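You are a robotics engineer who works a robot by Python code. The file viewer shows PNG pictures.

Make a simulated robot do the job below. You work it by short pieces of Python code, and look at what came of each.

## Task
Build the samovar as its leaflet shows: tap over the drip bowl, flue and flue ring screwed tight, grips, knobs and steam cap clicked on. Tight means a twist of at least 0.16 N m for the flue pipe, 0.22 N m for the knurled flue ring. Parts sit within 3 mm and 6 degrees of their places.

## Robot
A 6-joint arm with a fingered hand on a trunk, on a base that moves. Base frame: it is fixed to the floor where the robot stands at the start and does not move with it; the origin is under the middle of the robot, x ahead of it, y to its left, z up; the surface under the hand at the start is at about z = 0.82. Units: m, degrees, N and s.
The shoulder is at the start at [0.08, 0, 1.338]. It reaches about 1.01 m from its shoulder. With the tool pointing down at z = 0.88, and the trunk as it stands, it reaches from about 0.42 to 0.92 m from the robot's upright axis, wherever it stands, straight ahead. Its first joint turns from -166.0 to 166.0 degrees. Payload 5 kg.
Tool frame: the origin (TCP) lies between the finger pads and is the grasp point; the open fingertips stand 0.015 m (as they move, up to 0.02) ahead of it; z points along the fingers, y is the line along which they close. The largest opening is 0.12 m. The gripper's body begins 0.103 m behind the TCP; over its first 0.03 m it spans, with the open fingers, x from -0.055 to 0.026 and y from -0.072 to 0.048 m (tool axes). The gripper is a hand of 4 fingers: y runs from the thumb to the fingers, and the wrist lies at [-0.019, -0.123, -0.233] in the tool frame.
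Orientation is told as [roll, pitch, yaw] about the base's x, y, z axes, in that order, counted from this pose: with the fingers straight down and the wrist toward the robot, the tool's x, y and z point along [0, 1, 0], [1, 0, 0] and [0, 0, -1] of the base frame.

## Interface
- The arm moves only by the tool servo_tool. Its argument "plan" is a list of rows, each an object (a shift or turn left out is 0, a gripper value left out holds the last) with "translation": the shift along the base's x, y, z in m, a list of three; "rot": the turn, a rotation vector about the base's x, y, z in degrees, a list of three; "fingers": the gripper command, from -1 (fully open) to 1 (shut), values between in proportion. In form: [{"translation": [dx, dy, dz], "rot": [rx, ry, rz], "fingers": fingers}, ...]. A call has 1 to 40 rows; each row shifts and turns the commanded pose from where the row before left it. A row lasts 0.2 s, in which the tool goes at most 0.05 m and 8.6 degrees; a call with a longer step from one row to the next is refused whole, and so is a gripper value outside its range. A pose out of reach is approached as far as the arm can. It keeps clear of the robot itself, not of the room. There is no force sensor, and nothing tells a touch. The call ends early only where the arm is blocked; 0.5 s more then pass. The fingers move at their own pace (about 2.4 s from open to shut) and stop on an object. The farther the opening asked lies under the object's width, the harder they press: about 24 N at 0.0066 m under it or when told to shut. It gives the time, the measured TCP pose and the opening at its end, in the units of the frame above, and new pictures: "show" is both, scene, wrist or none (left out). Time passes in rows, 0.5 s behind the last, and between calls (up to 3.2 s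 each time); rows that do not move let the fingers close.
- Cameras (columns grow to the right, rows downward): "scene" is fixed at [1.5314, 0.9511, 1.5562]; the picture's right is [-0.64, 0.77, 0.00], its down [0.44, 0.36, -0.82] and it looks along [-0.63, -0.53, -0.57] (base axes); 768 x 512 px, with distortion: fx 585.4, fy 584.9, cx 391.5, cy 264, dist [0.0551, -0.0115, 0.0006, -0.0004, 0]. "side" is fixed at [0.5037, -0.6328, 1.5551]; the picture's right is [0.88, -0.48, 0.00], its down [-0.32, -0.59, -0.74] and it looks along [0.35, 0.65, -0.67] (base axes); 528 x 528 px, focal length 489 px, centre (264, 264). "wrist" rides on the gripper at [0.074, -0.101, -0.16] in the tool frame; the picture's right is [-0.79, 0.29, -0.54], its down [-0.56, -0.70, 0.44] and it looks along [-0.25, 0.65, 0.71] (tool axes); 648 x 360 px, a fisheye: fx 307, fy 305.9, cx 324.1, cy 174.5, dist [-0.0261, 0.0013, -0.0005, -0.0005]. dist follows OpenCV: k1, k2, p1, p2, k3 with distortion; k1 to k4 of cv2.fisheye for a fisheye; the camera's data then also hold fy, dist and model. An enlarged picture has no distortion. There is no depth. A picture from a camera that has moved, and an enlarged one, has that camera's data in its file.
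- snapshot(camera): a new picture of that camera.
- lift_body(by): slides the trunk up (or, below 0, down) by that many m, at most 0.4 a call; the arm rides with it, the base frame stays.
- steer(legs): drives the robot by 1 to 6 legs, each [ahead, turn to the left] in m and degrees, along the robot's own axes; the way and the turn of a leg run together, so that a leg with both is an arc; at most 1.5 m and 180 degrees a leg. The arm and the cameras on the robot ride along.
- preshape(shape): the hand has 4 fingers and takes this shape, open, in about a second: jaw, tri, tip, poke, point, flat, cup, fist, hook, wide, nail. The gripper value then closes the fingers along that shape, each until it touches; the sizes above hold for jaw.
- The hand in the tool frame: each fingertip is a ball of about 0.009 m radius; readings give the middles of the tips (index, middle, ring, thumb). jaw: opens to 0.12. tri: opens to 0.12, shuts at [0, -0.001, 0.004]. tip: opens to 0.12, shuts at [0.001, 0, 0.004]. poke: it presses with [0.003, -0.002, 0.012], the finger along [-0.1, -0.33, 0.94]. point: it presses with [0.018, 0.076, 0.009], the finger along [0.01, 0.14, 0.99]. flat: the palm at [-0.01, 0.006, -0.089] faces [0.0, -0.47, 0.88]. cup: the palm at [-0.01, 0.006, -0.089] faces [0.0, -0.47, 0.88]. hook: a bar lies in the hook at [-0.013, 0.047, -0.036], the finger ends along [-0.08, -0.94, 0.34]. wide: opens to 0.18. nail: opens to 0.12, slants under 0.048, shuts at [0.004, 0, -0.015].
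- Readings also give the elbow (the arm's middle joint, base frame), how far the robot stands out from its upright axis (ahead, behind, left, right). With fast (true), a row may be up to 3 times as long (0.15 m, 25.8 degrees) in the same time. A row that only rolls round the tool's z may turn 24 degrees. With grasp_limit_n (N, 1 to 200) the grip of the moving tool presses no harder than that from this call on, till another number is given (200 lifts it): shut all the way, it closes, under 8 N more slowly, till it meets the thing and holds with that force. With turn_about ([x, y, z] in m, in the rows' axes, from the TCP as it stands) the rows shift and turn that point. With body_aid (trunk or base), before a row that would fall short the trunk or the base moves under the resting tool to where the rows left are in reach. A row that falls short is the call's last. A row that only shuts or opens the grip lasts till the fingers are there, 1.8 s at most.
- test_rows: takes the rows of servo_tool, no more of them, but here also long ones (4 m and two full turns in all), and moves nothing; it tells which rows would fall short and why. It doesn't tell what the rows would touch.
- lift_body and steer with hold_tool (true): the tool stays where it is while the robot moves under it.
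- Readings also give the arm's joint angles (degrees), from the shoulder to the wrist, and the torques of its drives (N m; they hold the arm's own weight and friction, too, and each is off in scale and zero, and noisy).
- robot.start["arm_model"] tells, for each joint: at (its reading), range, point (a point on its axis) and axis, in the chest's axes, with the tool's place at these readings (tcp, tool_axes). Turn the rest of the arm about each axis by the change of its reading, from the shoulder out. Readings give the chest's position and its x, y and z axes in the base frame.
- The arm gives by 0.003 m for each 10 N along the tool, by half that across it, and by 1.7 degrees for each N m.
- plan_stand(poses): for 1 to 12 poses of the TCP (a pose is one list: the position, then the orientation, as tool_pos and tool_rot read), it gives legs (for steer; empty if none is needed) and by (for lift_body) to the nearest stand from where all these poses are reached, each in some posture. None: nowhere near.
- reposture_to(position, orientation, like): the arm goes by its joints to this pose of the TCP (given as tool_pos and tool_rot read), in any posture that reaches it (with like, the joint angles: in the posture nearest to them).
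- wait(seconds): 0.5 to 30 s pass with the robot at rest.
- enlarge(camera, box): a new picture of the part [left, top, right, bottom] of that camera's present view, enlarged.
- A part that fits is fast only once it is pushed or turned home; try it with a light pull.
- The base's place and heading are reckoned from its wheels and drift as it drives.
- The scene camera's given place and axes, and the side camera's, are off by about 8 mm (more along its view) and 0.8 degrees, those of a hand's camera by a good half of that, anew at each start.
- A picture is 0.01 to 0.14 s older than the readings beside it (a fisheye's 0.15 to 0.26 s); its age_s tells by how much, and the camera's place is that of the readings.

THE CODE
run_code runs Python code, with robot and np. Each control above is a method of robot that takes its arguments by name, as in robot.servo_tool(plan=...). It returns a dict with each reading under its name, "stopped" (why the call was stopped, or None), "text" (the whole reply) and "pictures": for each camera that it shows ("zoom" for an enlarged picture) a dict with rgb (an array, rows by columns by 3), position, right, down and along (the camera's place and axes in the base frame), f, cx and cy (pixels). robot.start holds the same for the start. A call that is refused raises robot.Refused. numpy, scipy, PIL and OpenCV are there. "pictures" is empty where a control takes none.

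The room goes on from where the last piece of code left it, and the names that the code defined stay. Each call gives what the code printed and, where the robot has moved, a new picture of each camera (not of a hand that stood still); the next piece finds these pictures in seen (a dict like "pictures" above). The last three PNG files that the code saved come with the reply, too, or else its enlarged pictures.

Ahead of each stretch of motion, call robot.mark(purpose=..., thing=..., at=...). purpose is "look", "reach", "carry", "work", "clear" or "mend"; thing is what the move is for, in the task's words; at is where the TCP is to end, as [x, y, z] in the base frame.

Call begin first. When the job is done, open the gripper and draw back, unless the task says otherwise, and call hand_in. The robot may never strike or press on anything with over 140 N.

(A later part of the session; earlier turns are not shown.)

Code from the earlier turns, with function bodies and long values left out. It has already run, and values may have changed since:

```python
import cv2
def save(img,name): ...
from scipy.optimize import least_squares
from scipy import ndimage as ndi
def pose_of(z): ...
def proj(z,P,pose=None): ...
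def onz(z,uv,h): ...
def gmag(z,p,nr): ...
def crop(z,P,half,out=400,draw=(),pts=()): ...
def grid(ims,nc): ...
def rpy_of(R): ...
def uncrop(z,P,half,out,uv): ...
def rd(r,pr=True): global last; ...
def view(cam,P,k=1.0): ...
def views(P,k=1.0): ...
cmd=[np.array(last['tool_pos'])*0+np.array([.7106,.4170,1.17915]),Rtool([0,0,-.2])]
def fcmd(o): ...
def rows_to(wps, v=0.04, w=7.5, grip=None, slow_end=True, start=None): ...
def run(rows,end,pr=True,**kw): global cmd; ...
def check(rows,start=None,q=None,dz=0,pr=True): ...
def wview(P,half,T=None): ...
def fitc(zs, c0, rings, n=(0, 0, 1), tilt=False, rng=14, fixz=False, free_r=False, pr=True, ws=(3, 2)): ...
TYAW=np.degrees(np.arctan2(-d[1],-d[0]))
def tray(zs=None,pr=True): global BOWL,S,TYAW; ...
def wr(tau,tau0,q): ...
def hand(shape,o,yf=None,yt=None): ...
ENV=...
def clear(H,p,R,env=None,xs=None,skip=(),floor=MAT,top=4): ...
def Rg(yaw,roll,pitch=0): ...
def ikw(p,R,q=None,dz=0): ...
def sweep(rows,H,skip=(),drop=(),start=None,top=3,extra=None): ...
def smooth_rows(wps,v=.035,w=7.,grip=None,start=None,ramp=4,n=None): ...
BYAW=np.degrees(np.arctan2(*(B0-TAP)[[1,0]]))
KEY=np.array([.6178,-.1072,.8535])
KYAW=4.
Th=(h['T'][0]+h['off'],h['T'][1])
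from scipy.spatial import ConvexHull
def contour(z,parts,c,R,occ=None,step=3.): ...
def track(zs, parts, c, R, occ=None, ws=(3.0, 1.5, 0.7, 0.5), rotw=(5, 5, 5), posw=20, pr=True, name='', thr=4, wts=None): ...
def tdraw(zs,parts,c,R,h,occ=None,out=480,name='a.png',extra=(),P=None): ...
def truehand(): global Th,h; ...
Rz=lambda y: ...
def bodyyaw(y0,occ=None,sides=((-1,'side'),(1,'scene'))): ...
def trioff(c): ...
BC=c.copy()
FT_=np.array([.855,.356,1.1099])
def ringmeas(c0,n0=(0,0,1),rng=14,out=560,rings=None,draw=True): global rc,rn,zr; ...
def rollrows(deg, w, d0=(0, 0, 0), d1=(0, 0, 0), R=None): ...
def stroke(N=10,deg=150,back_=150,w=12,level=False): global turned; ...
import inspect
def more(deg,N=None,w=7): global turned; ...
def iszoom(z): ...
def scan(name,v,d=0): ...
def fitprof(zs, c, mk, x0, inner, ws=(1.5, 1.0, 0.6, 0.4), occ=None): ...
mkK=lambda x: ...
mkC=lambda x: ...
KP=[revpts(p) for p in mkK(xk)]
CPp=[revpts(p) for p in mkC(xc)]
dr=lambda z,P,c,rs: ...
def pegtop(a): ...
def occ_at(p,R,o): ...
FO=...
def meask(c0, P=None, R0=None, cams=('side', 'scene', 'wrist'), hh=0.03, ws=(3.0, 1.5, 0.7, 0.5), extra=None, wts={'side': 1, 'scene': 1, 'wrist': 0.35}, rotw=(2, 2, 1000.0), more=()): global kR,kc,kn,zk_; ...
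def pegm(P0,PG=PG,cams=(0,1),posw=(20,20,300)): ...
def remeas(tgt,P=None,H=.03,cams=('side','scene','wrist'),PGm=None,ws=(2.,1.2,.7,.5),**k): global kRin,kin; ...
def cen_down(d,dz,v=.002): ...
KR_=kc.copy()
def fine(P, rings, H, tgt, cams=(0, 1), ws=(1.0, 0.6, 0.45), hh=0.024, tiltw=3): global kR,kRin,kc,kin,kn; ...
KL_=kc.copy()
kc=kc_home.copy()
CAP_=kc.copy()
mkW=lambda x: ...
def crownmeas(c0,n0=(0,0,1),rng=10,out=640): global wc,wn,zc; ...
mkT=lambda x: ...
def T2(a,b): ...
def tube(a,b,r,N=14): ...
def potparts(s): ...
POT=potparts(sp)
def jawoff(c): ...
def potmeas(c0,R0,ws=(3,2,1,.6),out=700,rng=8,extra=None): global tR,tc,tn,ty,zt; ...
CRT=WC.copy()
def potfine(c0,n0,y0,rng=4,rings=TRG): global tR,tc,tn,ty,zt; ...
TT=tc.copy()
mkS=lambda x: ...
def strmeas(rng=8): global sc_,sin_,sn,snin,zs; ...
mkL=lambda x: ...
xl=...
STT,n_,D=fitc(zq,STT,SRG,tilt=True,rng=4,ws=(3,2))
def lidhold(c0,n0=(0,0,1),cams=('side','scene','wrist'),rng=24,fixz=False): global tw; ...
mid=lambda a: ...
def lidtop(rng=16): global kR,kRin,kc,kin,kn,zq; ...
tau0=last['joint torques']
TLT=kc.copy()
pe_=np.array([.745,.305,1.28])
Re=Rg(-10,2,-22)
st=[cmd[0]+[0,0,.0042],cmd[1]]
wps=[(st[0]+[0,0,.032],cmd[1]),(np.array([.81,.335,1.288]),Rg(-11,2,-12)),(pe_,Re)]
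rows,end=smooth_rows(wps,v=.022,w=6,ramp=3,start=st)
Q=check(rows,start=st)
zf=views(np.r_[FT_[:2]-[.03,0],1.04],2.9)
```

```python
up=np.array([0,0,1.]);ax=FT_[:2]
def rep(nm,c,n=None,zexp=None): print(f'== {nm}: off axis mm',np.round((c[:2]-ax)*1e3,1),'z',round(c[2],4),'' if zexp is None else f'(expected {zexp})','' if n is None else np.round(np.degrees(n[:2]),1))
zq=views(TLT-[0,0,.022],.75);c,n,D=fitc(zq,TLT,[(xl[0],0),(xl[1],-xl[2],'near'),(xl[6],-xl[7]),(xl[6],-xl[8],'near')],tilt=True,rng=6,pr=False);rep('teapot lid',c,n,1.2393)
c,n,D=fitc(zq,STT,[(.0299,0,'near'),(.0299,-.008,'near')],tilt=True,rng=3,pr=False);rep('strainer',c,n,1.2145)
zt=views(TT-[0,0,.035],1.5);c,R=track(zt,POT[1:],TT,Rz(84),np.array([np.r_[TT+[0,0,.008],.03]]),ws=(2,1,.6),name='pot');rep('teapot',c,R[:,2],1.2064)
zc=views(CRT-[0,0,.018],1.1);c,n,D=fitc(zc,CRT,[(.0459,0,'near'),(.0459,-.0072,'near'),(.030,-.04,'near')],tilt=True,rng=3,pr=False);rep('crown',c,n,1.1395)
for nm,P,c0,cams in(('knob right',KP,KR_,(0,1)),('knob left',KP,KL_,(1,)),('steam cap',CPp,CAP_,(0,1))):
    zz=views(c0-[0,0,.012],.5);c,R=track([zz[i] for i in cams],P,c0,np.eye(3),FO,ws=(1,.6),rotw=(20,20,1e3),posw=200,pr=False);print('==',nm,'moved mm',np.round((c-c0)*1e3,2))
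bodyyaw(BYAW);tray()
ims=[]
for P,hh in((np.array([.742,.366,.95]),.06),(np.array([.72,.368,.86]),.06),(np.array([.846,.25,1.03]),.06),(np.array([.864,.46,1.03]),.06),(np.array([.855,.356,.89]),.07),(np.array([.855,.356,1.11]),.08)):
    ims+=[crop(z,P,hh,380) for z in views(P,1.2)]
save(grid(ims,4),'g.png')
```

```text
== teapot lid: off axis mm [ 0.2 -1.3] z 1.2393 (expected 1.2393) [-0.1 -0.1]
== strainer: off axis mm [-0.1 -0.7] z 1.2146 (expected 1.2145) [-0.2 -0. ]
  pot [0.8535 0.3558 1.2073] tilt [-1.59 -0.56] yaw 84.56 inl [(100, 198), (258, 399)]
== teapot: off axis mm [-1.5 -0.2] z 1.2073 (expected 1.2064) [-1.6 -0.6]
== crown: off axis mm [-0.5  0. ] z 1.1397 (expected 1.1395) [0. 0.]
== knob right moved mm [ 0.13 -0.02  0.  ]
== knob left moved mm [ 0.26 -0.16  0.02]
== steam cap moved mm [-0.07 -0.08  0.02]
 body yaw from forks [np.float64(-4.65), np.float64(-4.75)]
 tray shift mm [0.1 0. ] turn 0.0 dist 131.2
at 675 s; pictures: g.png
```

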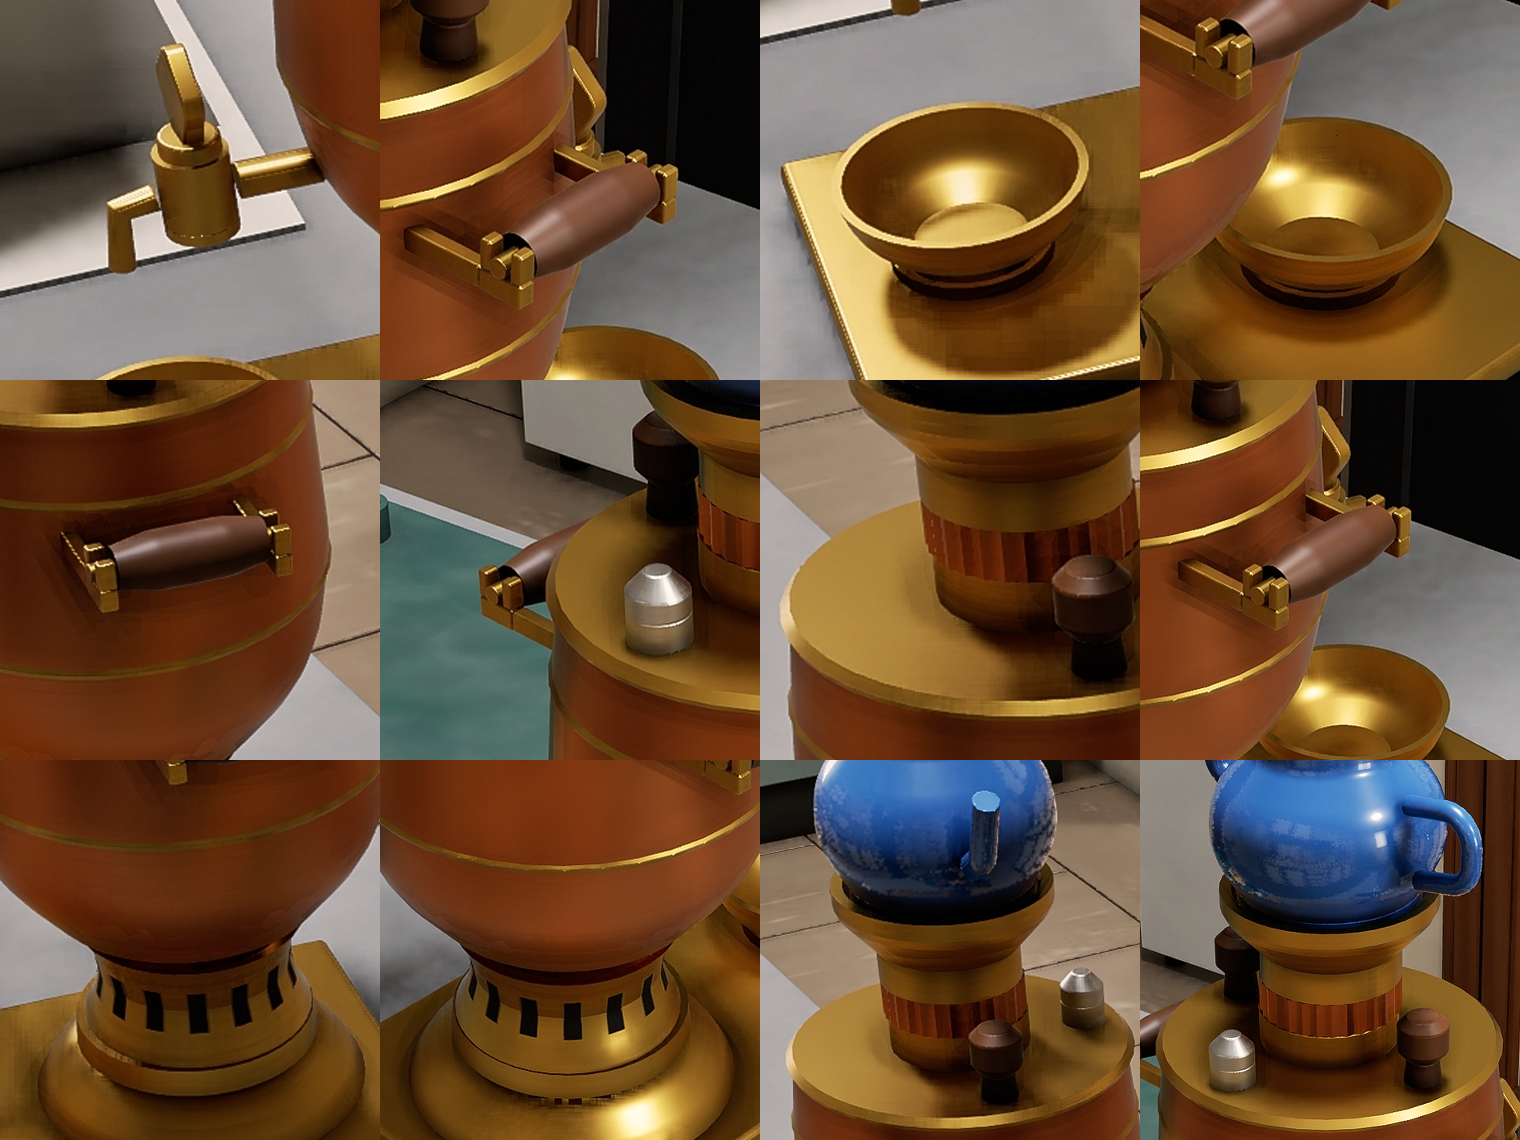

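```python
names=[k for k,v in globals().items() if callable(v) and hasattr(v,'__code__') and 'key' in k.lower()];print(names)
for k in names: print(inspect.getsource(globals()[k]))
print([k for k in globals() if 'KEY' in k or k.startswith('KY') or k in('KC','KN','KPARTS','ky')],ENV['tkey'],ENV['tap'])
```

```text
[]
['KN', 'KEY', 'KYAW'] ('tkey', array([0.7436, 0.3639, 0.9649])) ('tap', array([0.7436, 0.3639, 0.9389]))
at 675 s; pictures: none, as the robot has not moved
```

```python
print(KYAW,[(np.round(P.min(0),4),np.round(P.max(0),4)) for P in KEY])
c0=ENV['tkey'][1].copy();zz=views(c0+[0,0,.02],.6);zz.append(wview(c0+[0,0,.02],.04,truehand()))
bo=np.array([np.r_[BC[:2],z_,.0755] for z_ in(.97,.99)]+[np.r_[BC[:2]+.066*np.array([np.cos(a),np.sin(a)]),z_,.0085] for a in np.arange(0,6.28,.12) for z_ in np.arange(1.0,1.065,.008)])
for y0 in(KYAW-4,KYAW,KYAW+4):
    c,R=track(zz[:2],KEY,c0,Rz(y0),bo,ws=(1.5,.8,.5,.4),rotw=(30,30,1),posw=300,name='key')
tdraw(zz,KEY,c,R,.03,occ=bo,out=520,P=c0+[0,0,.015])
```

```text
4.0 [(np.float64(0.6178), np.float64(0.6178)), (np.float64(-0.1072), np.float64(-0.1072)), (np.float64(0.8535), np.float64(0.8535))]
Traceback (most recent call last):
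  File "code298", line 5, in <module>
    c,R=track(zz[:2],KEY,c0,Rz(y0),bo,ws=(1.5,.8,.5,.4),rotw=(30,30,1),posw=300,name='key')
        ~~~~~^^^^^^^^^^^^^^^^^^^^^^^^^^^^^^^^^^^^^^^^^^^^^^^^^^^^^^^^^^^^^^^^^^^^^^^^^^^^^^
  File "code138", line 26, in track
    sc=z['f']/((c-pose_of(z)[0])@pose_of(z)[1][:,2])*1e-3;X,nr=contour(z,parts,c,R,occ,step=max(2,.6*sc))
                                                               ~~~~~~~^^^^^^^^^^^^^^^^^^^^^^^^^^^^^^^^^^^
  File "code138", line 11, in contour
    q=proj(z,P@R.T+c);h=ConvexHull(q);hs.append((q,h))
             ~^~~~
ValueError: matmul: Input operand 0 does not have enough dimensions (has 0, gufunc core with signature (n?,k),(k,m?)->(n?,m?) requires 1)
at 678 s; pictures: 1554_zoom.png, 1555_zoom.png, 1556_zoom.png
```

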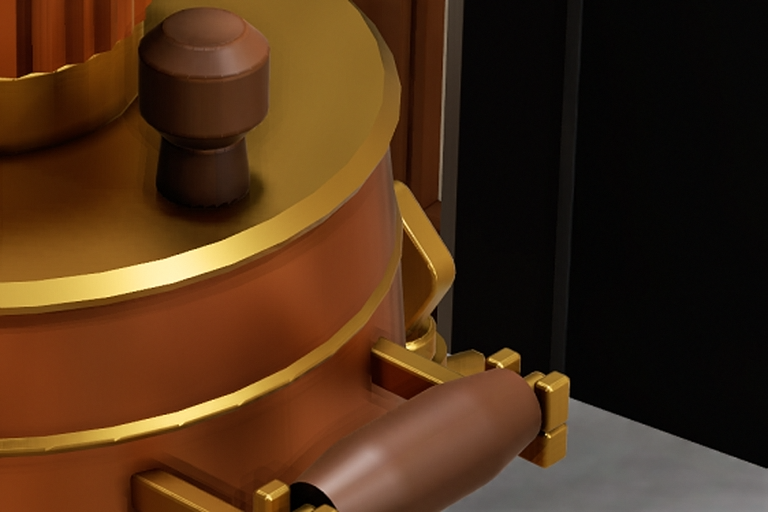

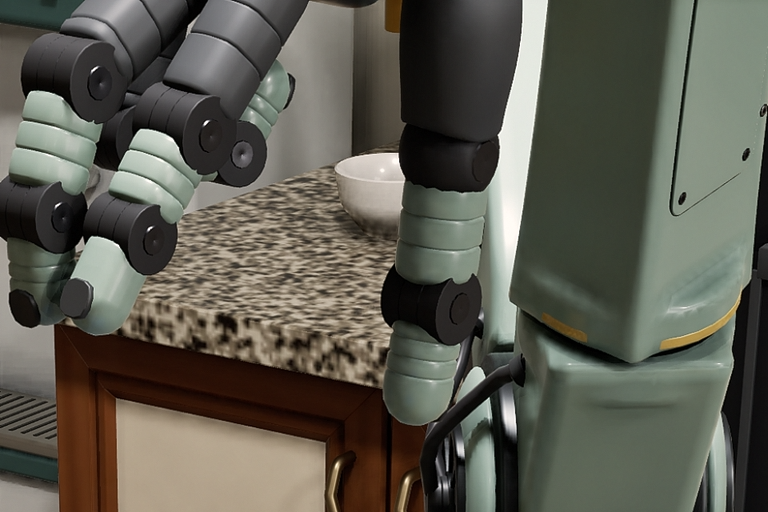

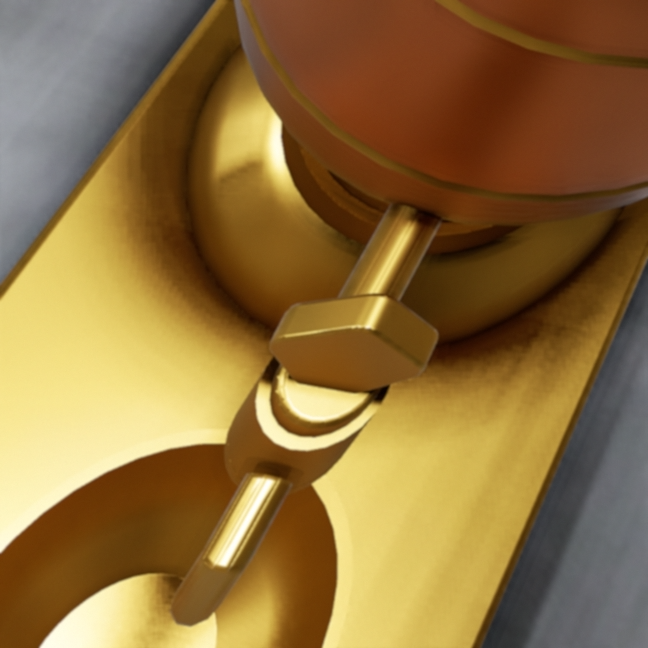

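```python
def blade(x):
    w,hh,t,r=x;P=[]
    for cy,cz in((w-r*1.414,0),(-w+r*1.414,0),(0,hh-r*1.414),(0,-hh+r*1.414)):
        for a in np.linspace(0,2*np.pi,16,endpoint=False):
            for sx,rr in((t/2,r-.0005),(t/2-.0005,r),(-t/2+.0005,r),(-t/2,r-.0005)): P.append([sx,cy+rr*np.cos(a),cz+rr*np.sin(a)])
    return np.array(P)
res=[]
for y0 in(-9,-5,-1):
    x=np.r_[c0[:2],.985,y0*1e-3,.0165,.0165,.0065,.0015,0,0,0];x0=x.copy()
    for w_ in(3,2,1.2,.7,.5):
        it=[]
        for k,z in enumerate(zz):
            c=x[:3]+(x[8:] if k==2 else 0);R=Rz(x[3]*1e3);sc=z['f']/((c-pose_of(z)[0])@pose_of(z)[1][:,2])*1e-3
            X,nr=contour(z,[blade(x[4:8])],c,R,bo,step=2);keep=X[:,2]>-.008;X=X[keep];nr=nr[keep];p=proj(z,X@R.T+c);s=np.arange(-max(1.5,w_*sc),max(1.5,w_*sc)+.01,.25)
            g=ndi.gaussian_filter1d(gmag(z,p[:,None]+nr[:,None]*s[None,:,None],nr[:,None]),2,axis=1,mode='nearest');i=(g*np.exp(-.5*(s/(s[-1]*1.2))**2)).argmax(1);ok=(i>0)&(i<len(s)-1)&(g.max(1)>3);it.append((z,(p+nr*s[i][:,None])[ok],sc))
        def f(y):
            o=[]
            for k,(z,q,sc) in enumerate(it):
                hh=ConvexHull(proj(z,blade(y[4:8])@Rz(y[3]*1e3).T+y[:3]+(y[8:] if k==2 else 0)));o.append((q@hh.equations[:,:2].T+hh.equations[:,2]).max(1)/sc)
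            return np.concatenate(o+[(y[4:8]-x0[4:8])*[50,50,50,400],y[8:]*30,(y[:2]-x0[:2])*200])
        s_=least_squares(f,x,x_scale=1e-3,loss='cauchy',f_scale=max(.12,w_/4));x=s_.x
    print(np.round(x[:3],4),'yaw',round(x[3]*1e3,2),np.round(x[4:]*1e3,1),(np.abs(s_.fun)<.2).sum(),len(s_.fun));res.append(x)
R=Rz(x[3]*1e3);save(grid([crop(z,x[:3],.026,520,draw=[contour(z,[blade(x[4:8])],x[:3]+(x[8:] if k==2 else 0),R,bo,step=4)[0]@R.T+x[:3]+(x[8:] if k==2 else 0)]) for k,z in enumerate(zz)],3),'a.png')
```

```text
[0.7437 0.3638 0.9856] yaw -1.01 [17.3 17.1  6.7  6.8  0.3  2.   4. ] 301 349
[0.7437 0.3638 0.9856] yaw -1.0 [17.2 17.1  6.7  6.8 -0.2  2.   5.3] 297 349
[0.7439 0.3642 0.9856] yaw 0.4 [16.7 17.6  6.3  6.  -3.2  2.2 12.9] 300 348
at 678 s; pictures: a.png
```

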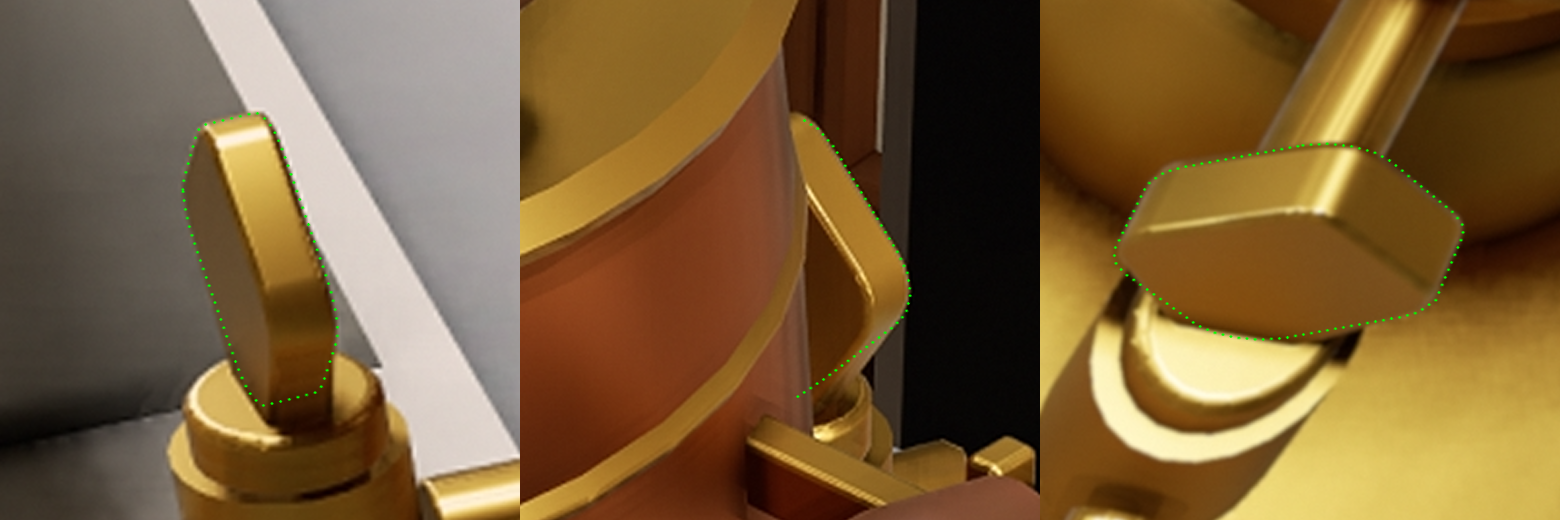

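```python
truehand();Pk=np.array([.7437,.3638,.9856])
zz=[view('side',Pk,.35),view('scene',Pk,.35),wview(Pk,.025,Th)]
save(grid([crop(z,Pk,.022,700) for z in (zz[0],zz[2])],2),'a.png')
zw2=wview(Pk,.11,Th);save(zw2['rgb'],'b.png');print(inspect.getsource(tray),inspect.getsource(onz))
```

```text
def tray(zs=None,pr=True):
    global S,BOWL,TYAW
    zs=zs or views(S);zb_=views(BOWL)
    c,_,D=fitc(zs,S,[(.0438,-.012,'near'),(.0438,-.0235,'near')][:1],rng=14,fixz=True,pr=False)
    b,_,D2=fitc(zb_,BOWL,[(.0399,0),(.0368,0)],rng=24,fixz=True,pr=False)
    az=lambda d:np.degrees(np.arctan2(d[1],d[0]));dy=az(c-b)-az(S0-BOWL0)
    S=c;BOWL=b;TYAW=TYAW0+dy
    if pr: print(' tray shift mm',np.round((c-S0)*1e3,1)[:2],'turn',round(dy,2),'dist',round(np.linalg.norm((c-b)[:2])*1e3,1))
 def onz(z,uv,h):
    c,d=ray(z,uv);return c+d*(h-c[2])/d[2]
at 682 s; pictures: a.png, b.png
```

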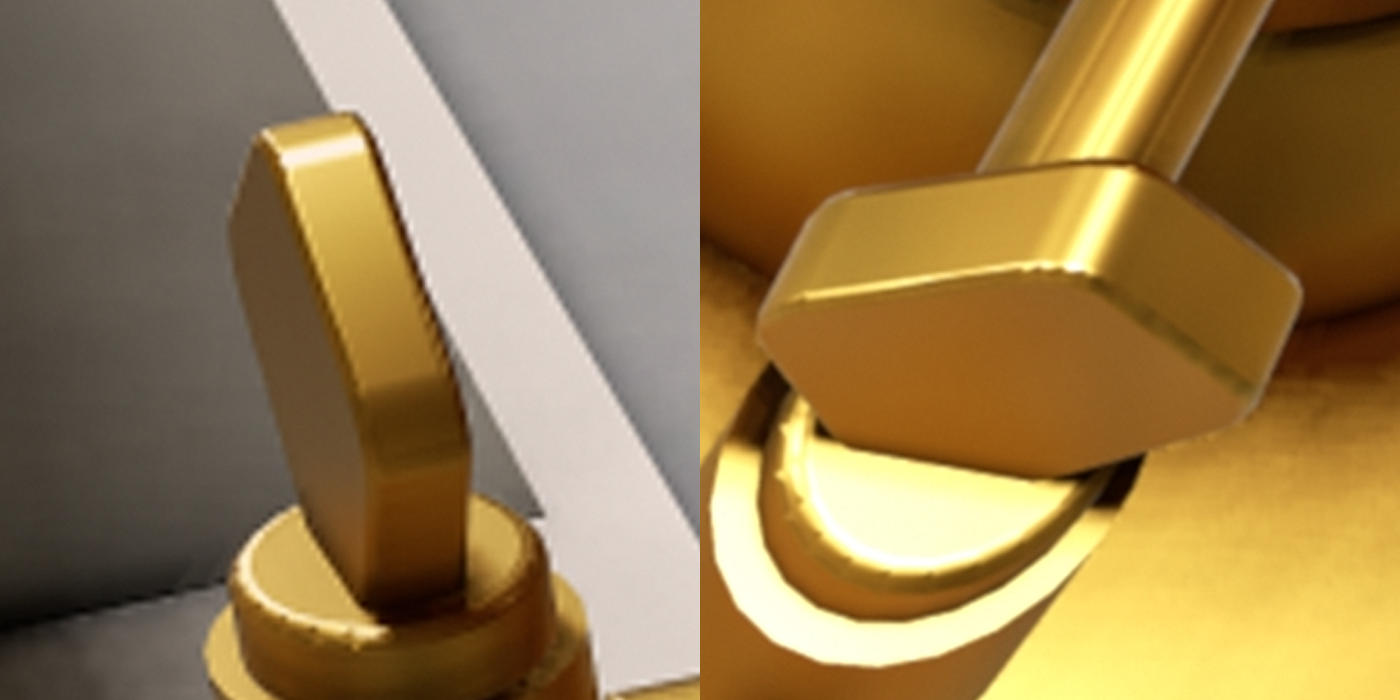

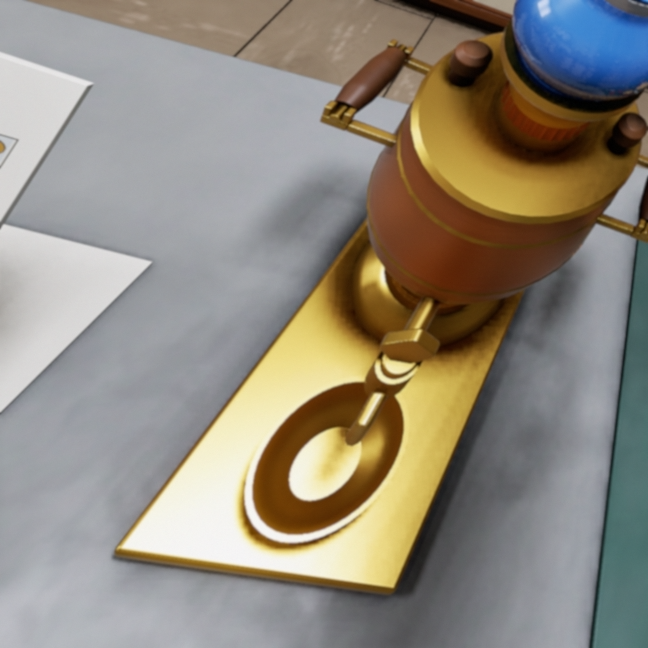

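```python
def linedir(z,a,b,hz,w=4,n=40):
    a=np.array(a,float);b=np.array(b,float);t=(b-a)/np.linalg.norm(b-a);nr=np.array([t[1],-t[0]]);p=a+np.linspace(0,1,n)[:,None]*(b-a);s=np.arange(-w,w+.01,.1)
    g=ndi.gaussian_filter1d(gmag(z,p[:,None]+nr*s[None,:,None],np.tile(nr,(n,1))[:,None]),5,axis=1,mode='nearest');q=p+nr*s[g.argmax(1)][:,None]
    P=np.array([onz(z,u,hz) for u in q])[:,:2];m=P.mean(0);d=np.linalg.svd(P-m)[2][0];d*=np.sign(d[1]) if abs(d[1])>abs(d[0]) else np.sign(d[0]);r=(P-m)@[-d[1],d[0]]
    return round(np.degrees(np.arctan2(d[1],d[0])),2),round(r.std()*1e3,3),round(np.ptp((P-m)@d)*1e3,1)
z=zz[2];U=lambda uv:uncrop(z,Pk,.022,700,uv)
print('blade foot',linedir(z,U((135,444)),U((345,476)),.9715,w=6))
for a,b in(((135,552),(380,583)),((135,559),(380,591))): print('tray front',linedir(zw2,a,b,.838,w=3))
print('tray left',linedir(zw2,(135,527),(340,255),.838,w=4),'right',linedir(zw2,(403,565),(510,325),.838,w=4))
z=zz[0];U=lambda uv:uncrop(z,Pk,.022,700,uv)
print('side: foot',linedir(z,U((312,530)),U((358,598)),.9715,w=4))
print(TYAW)
```

```text
blade foot (np.float64(89.04), np.float64(0.041), np.float64(12.3))
tray front (np.float64(84.96), np.float64(0.056), np.float64(128.2))
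tray front (np.float64(85.83), np.float64(0.431), np.float64(126.1))
tray left (np.float64(-5.25), np.float64(0.54), np.float64(153.4)) right (np.float64(-5.18), np.float64(0.232), np.float64(141.2))
side: foot (np.float64(88.98), np.float64(0.012), np.float64(9.4))
-5.335522657911071
at 682 s; pictures: none, as the robot has not moved
```

Request:
hand_in()

```text
Handed in.
```

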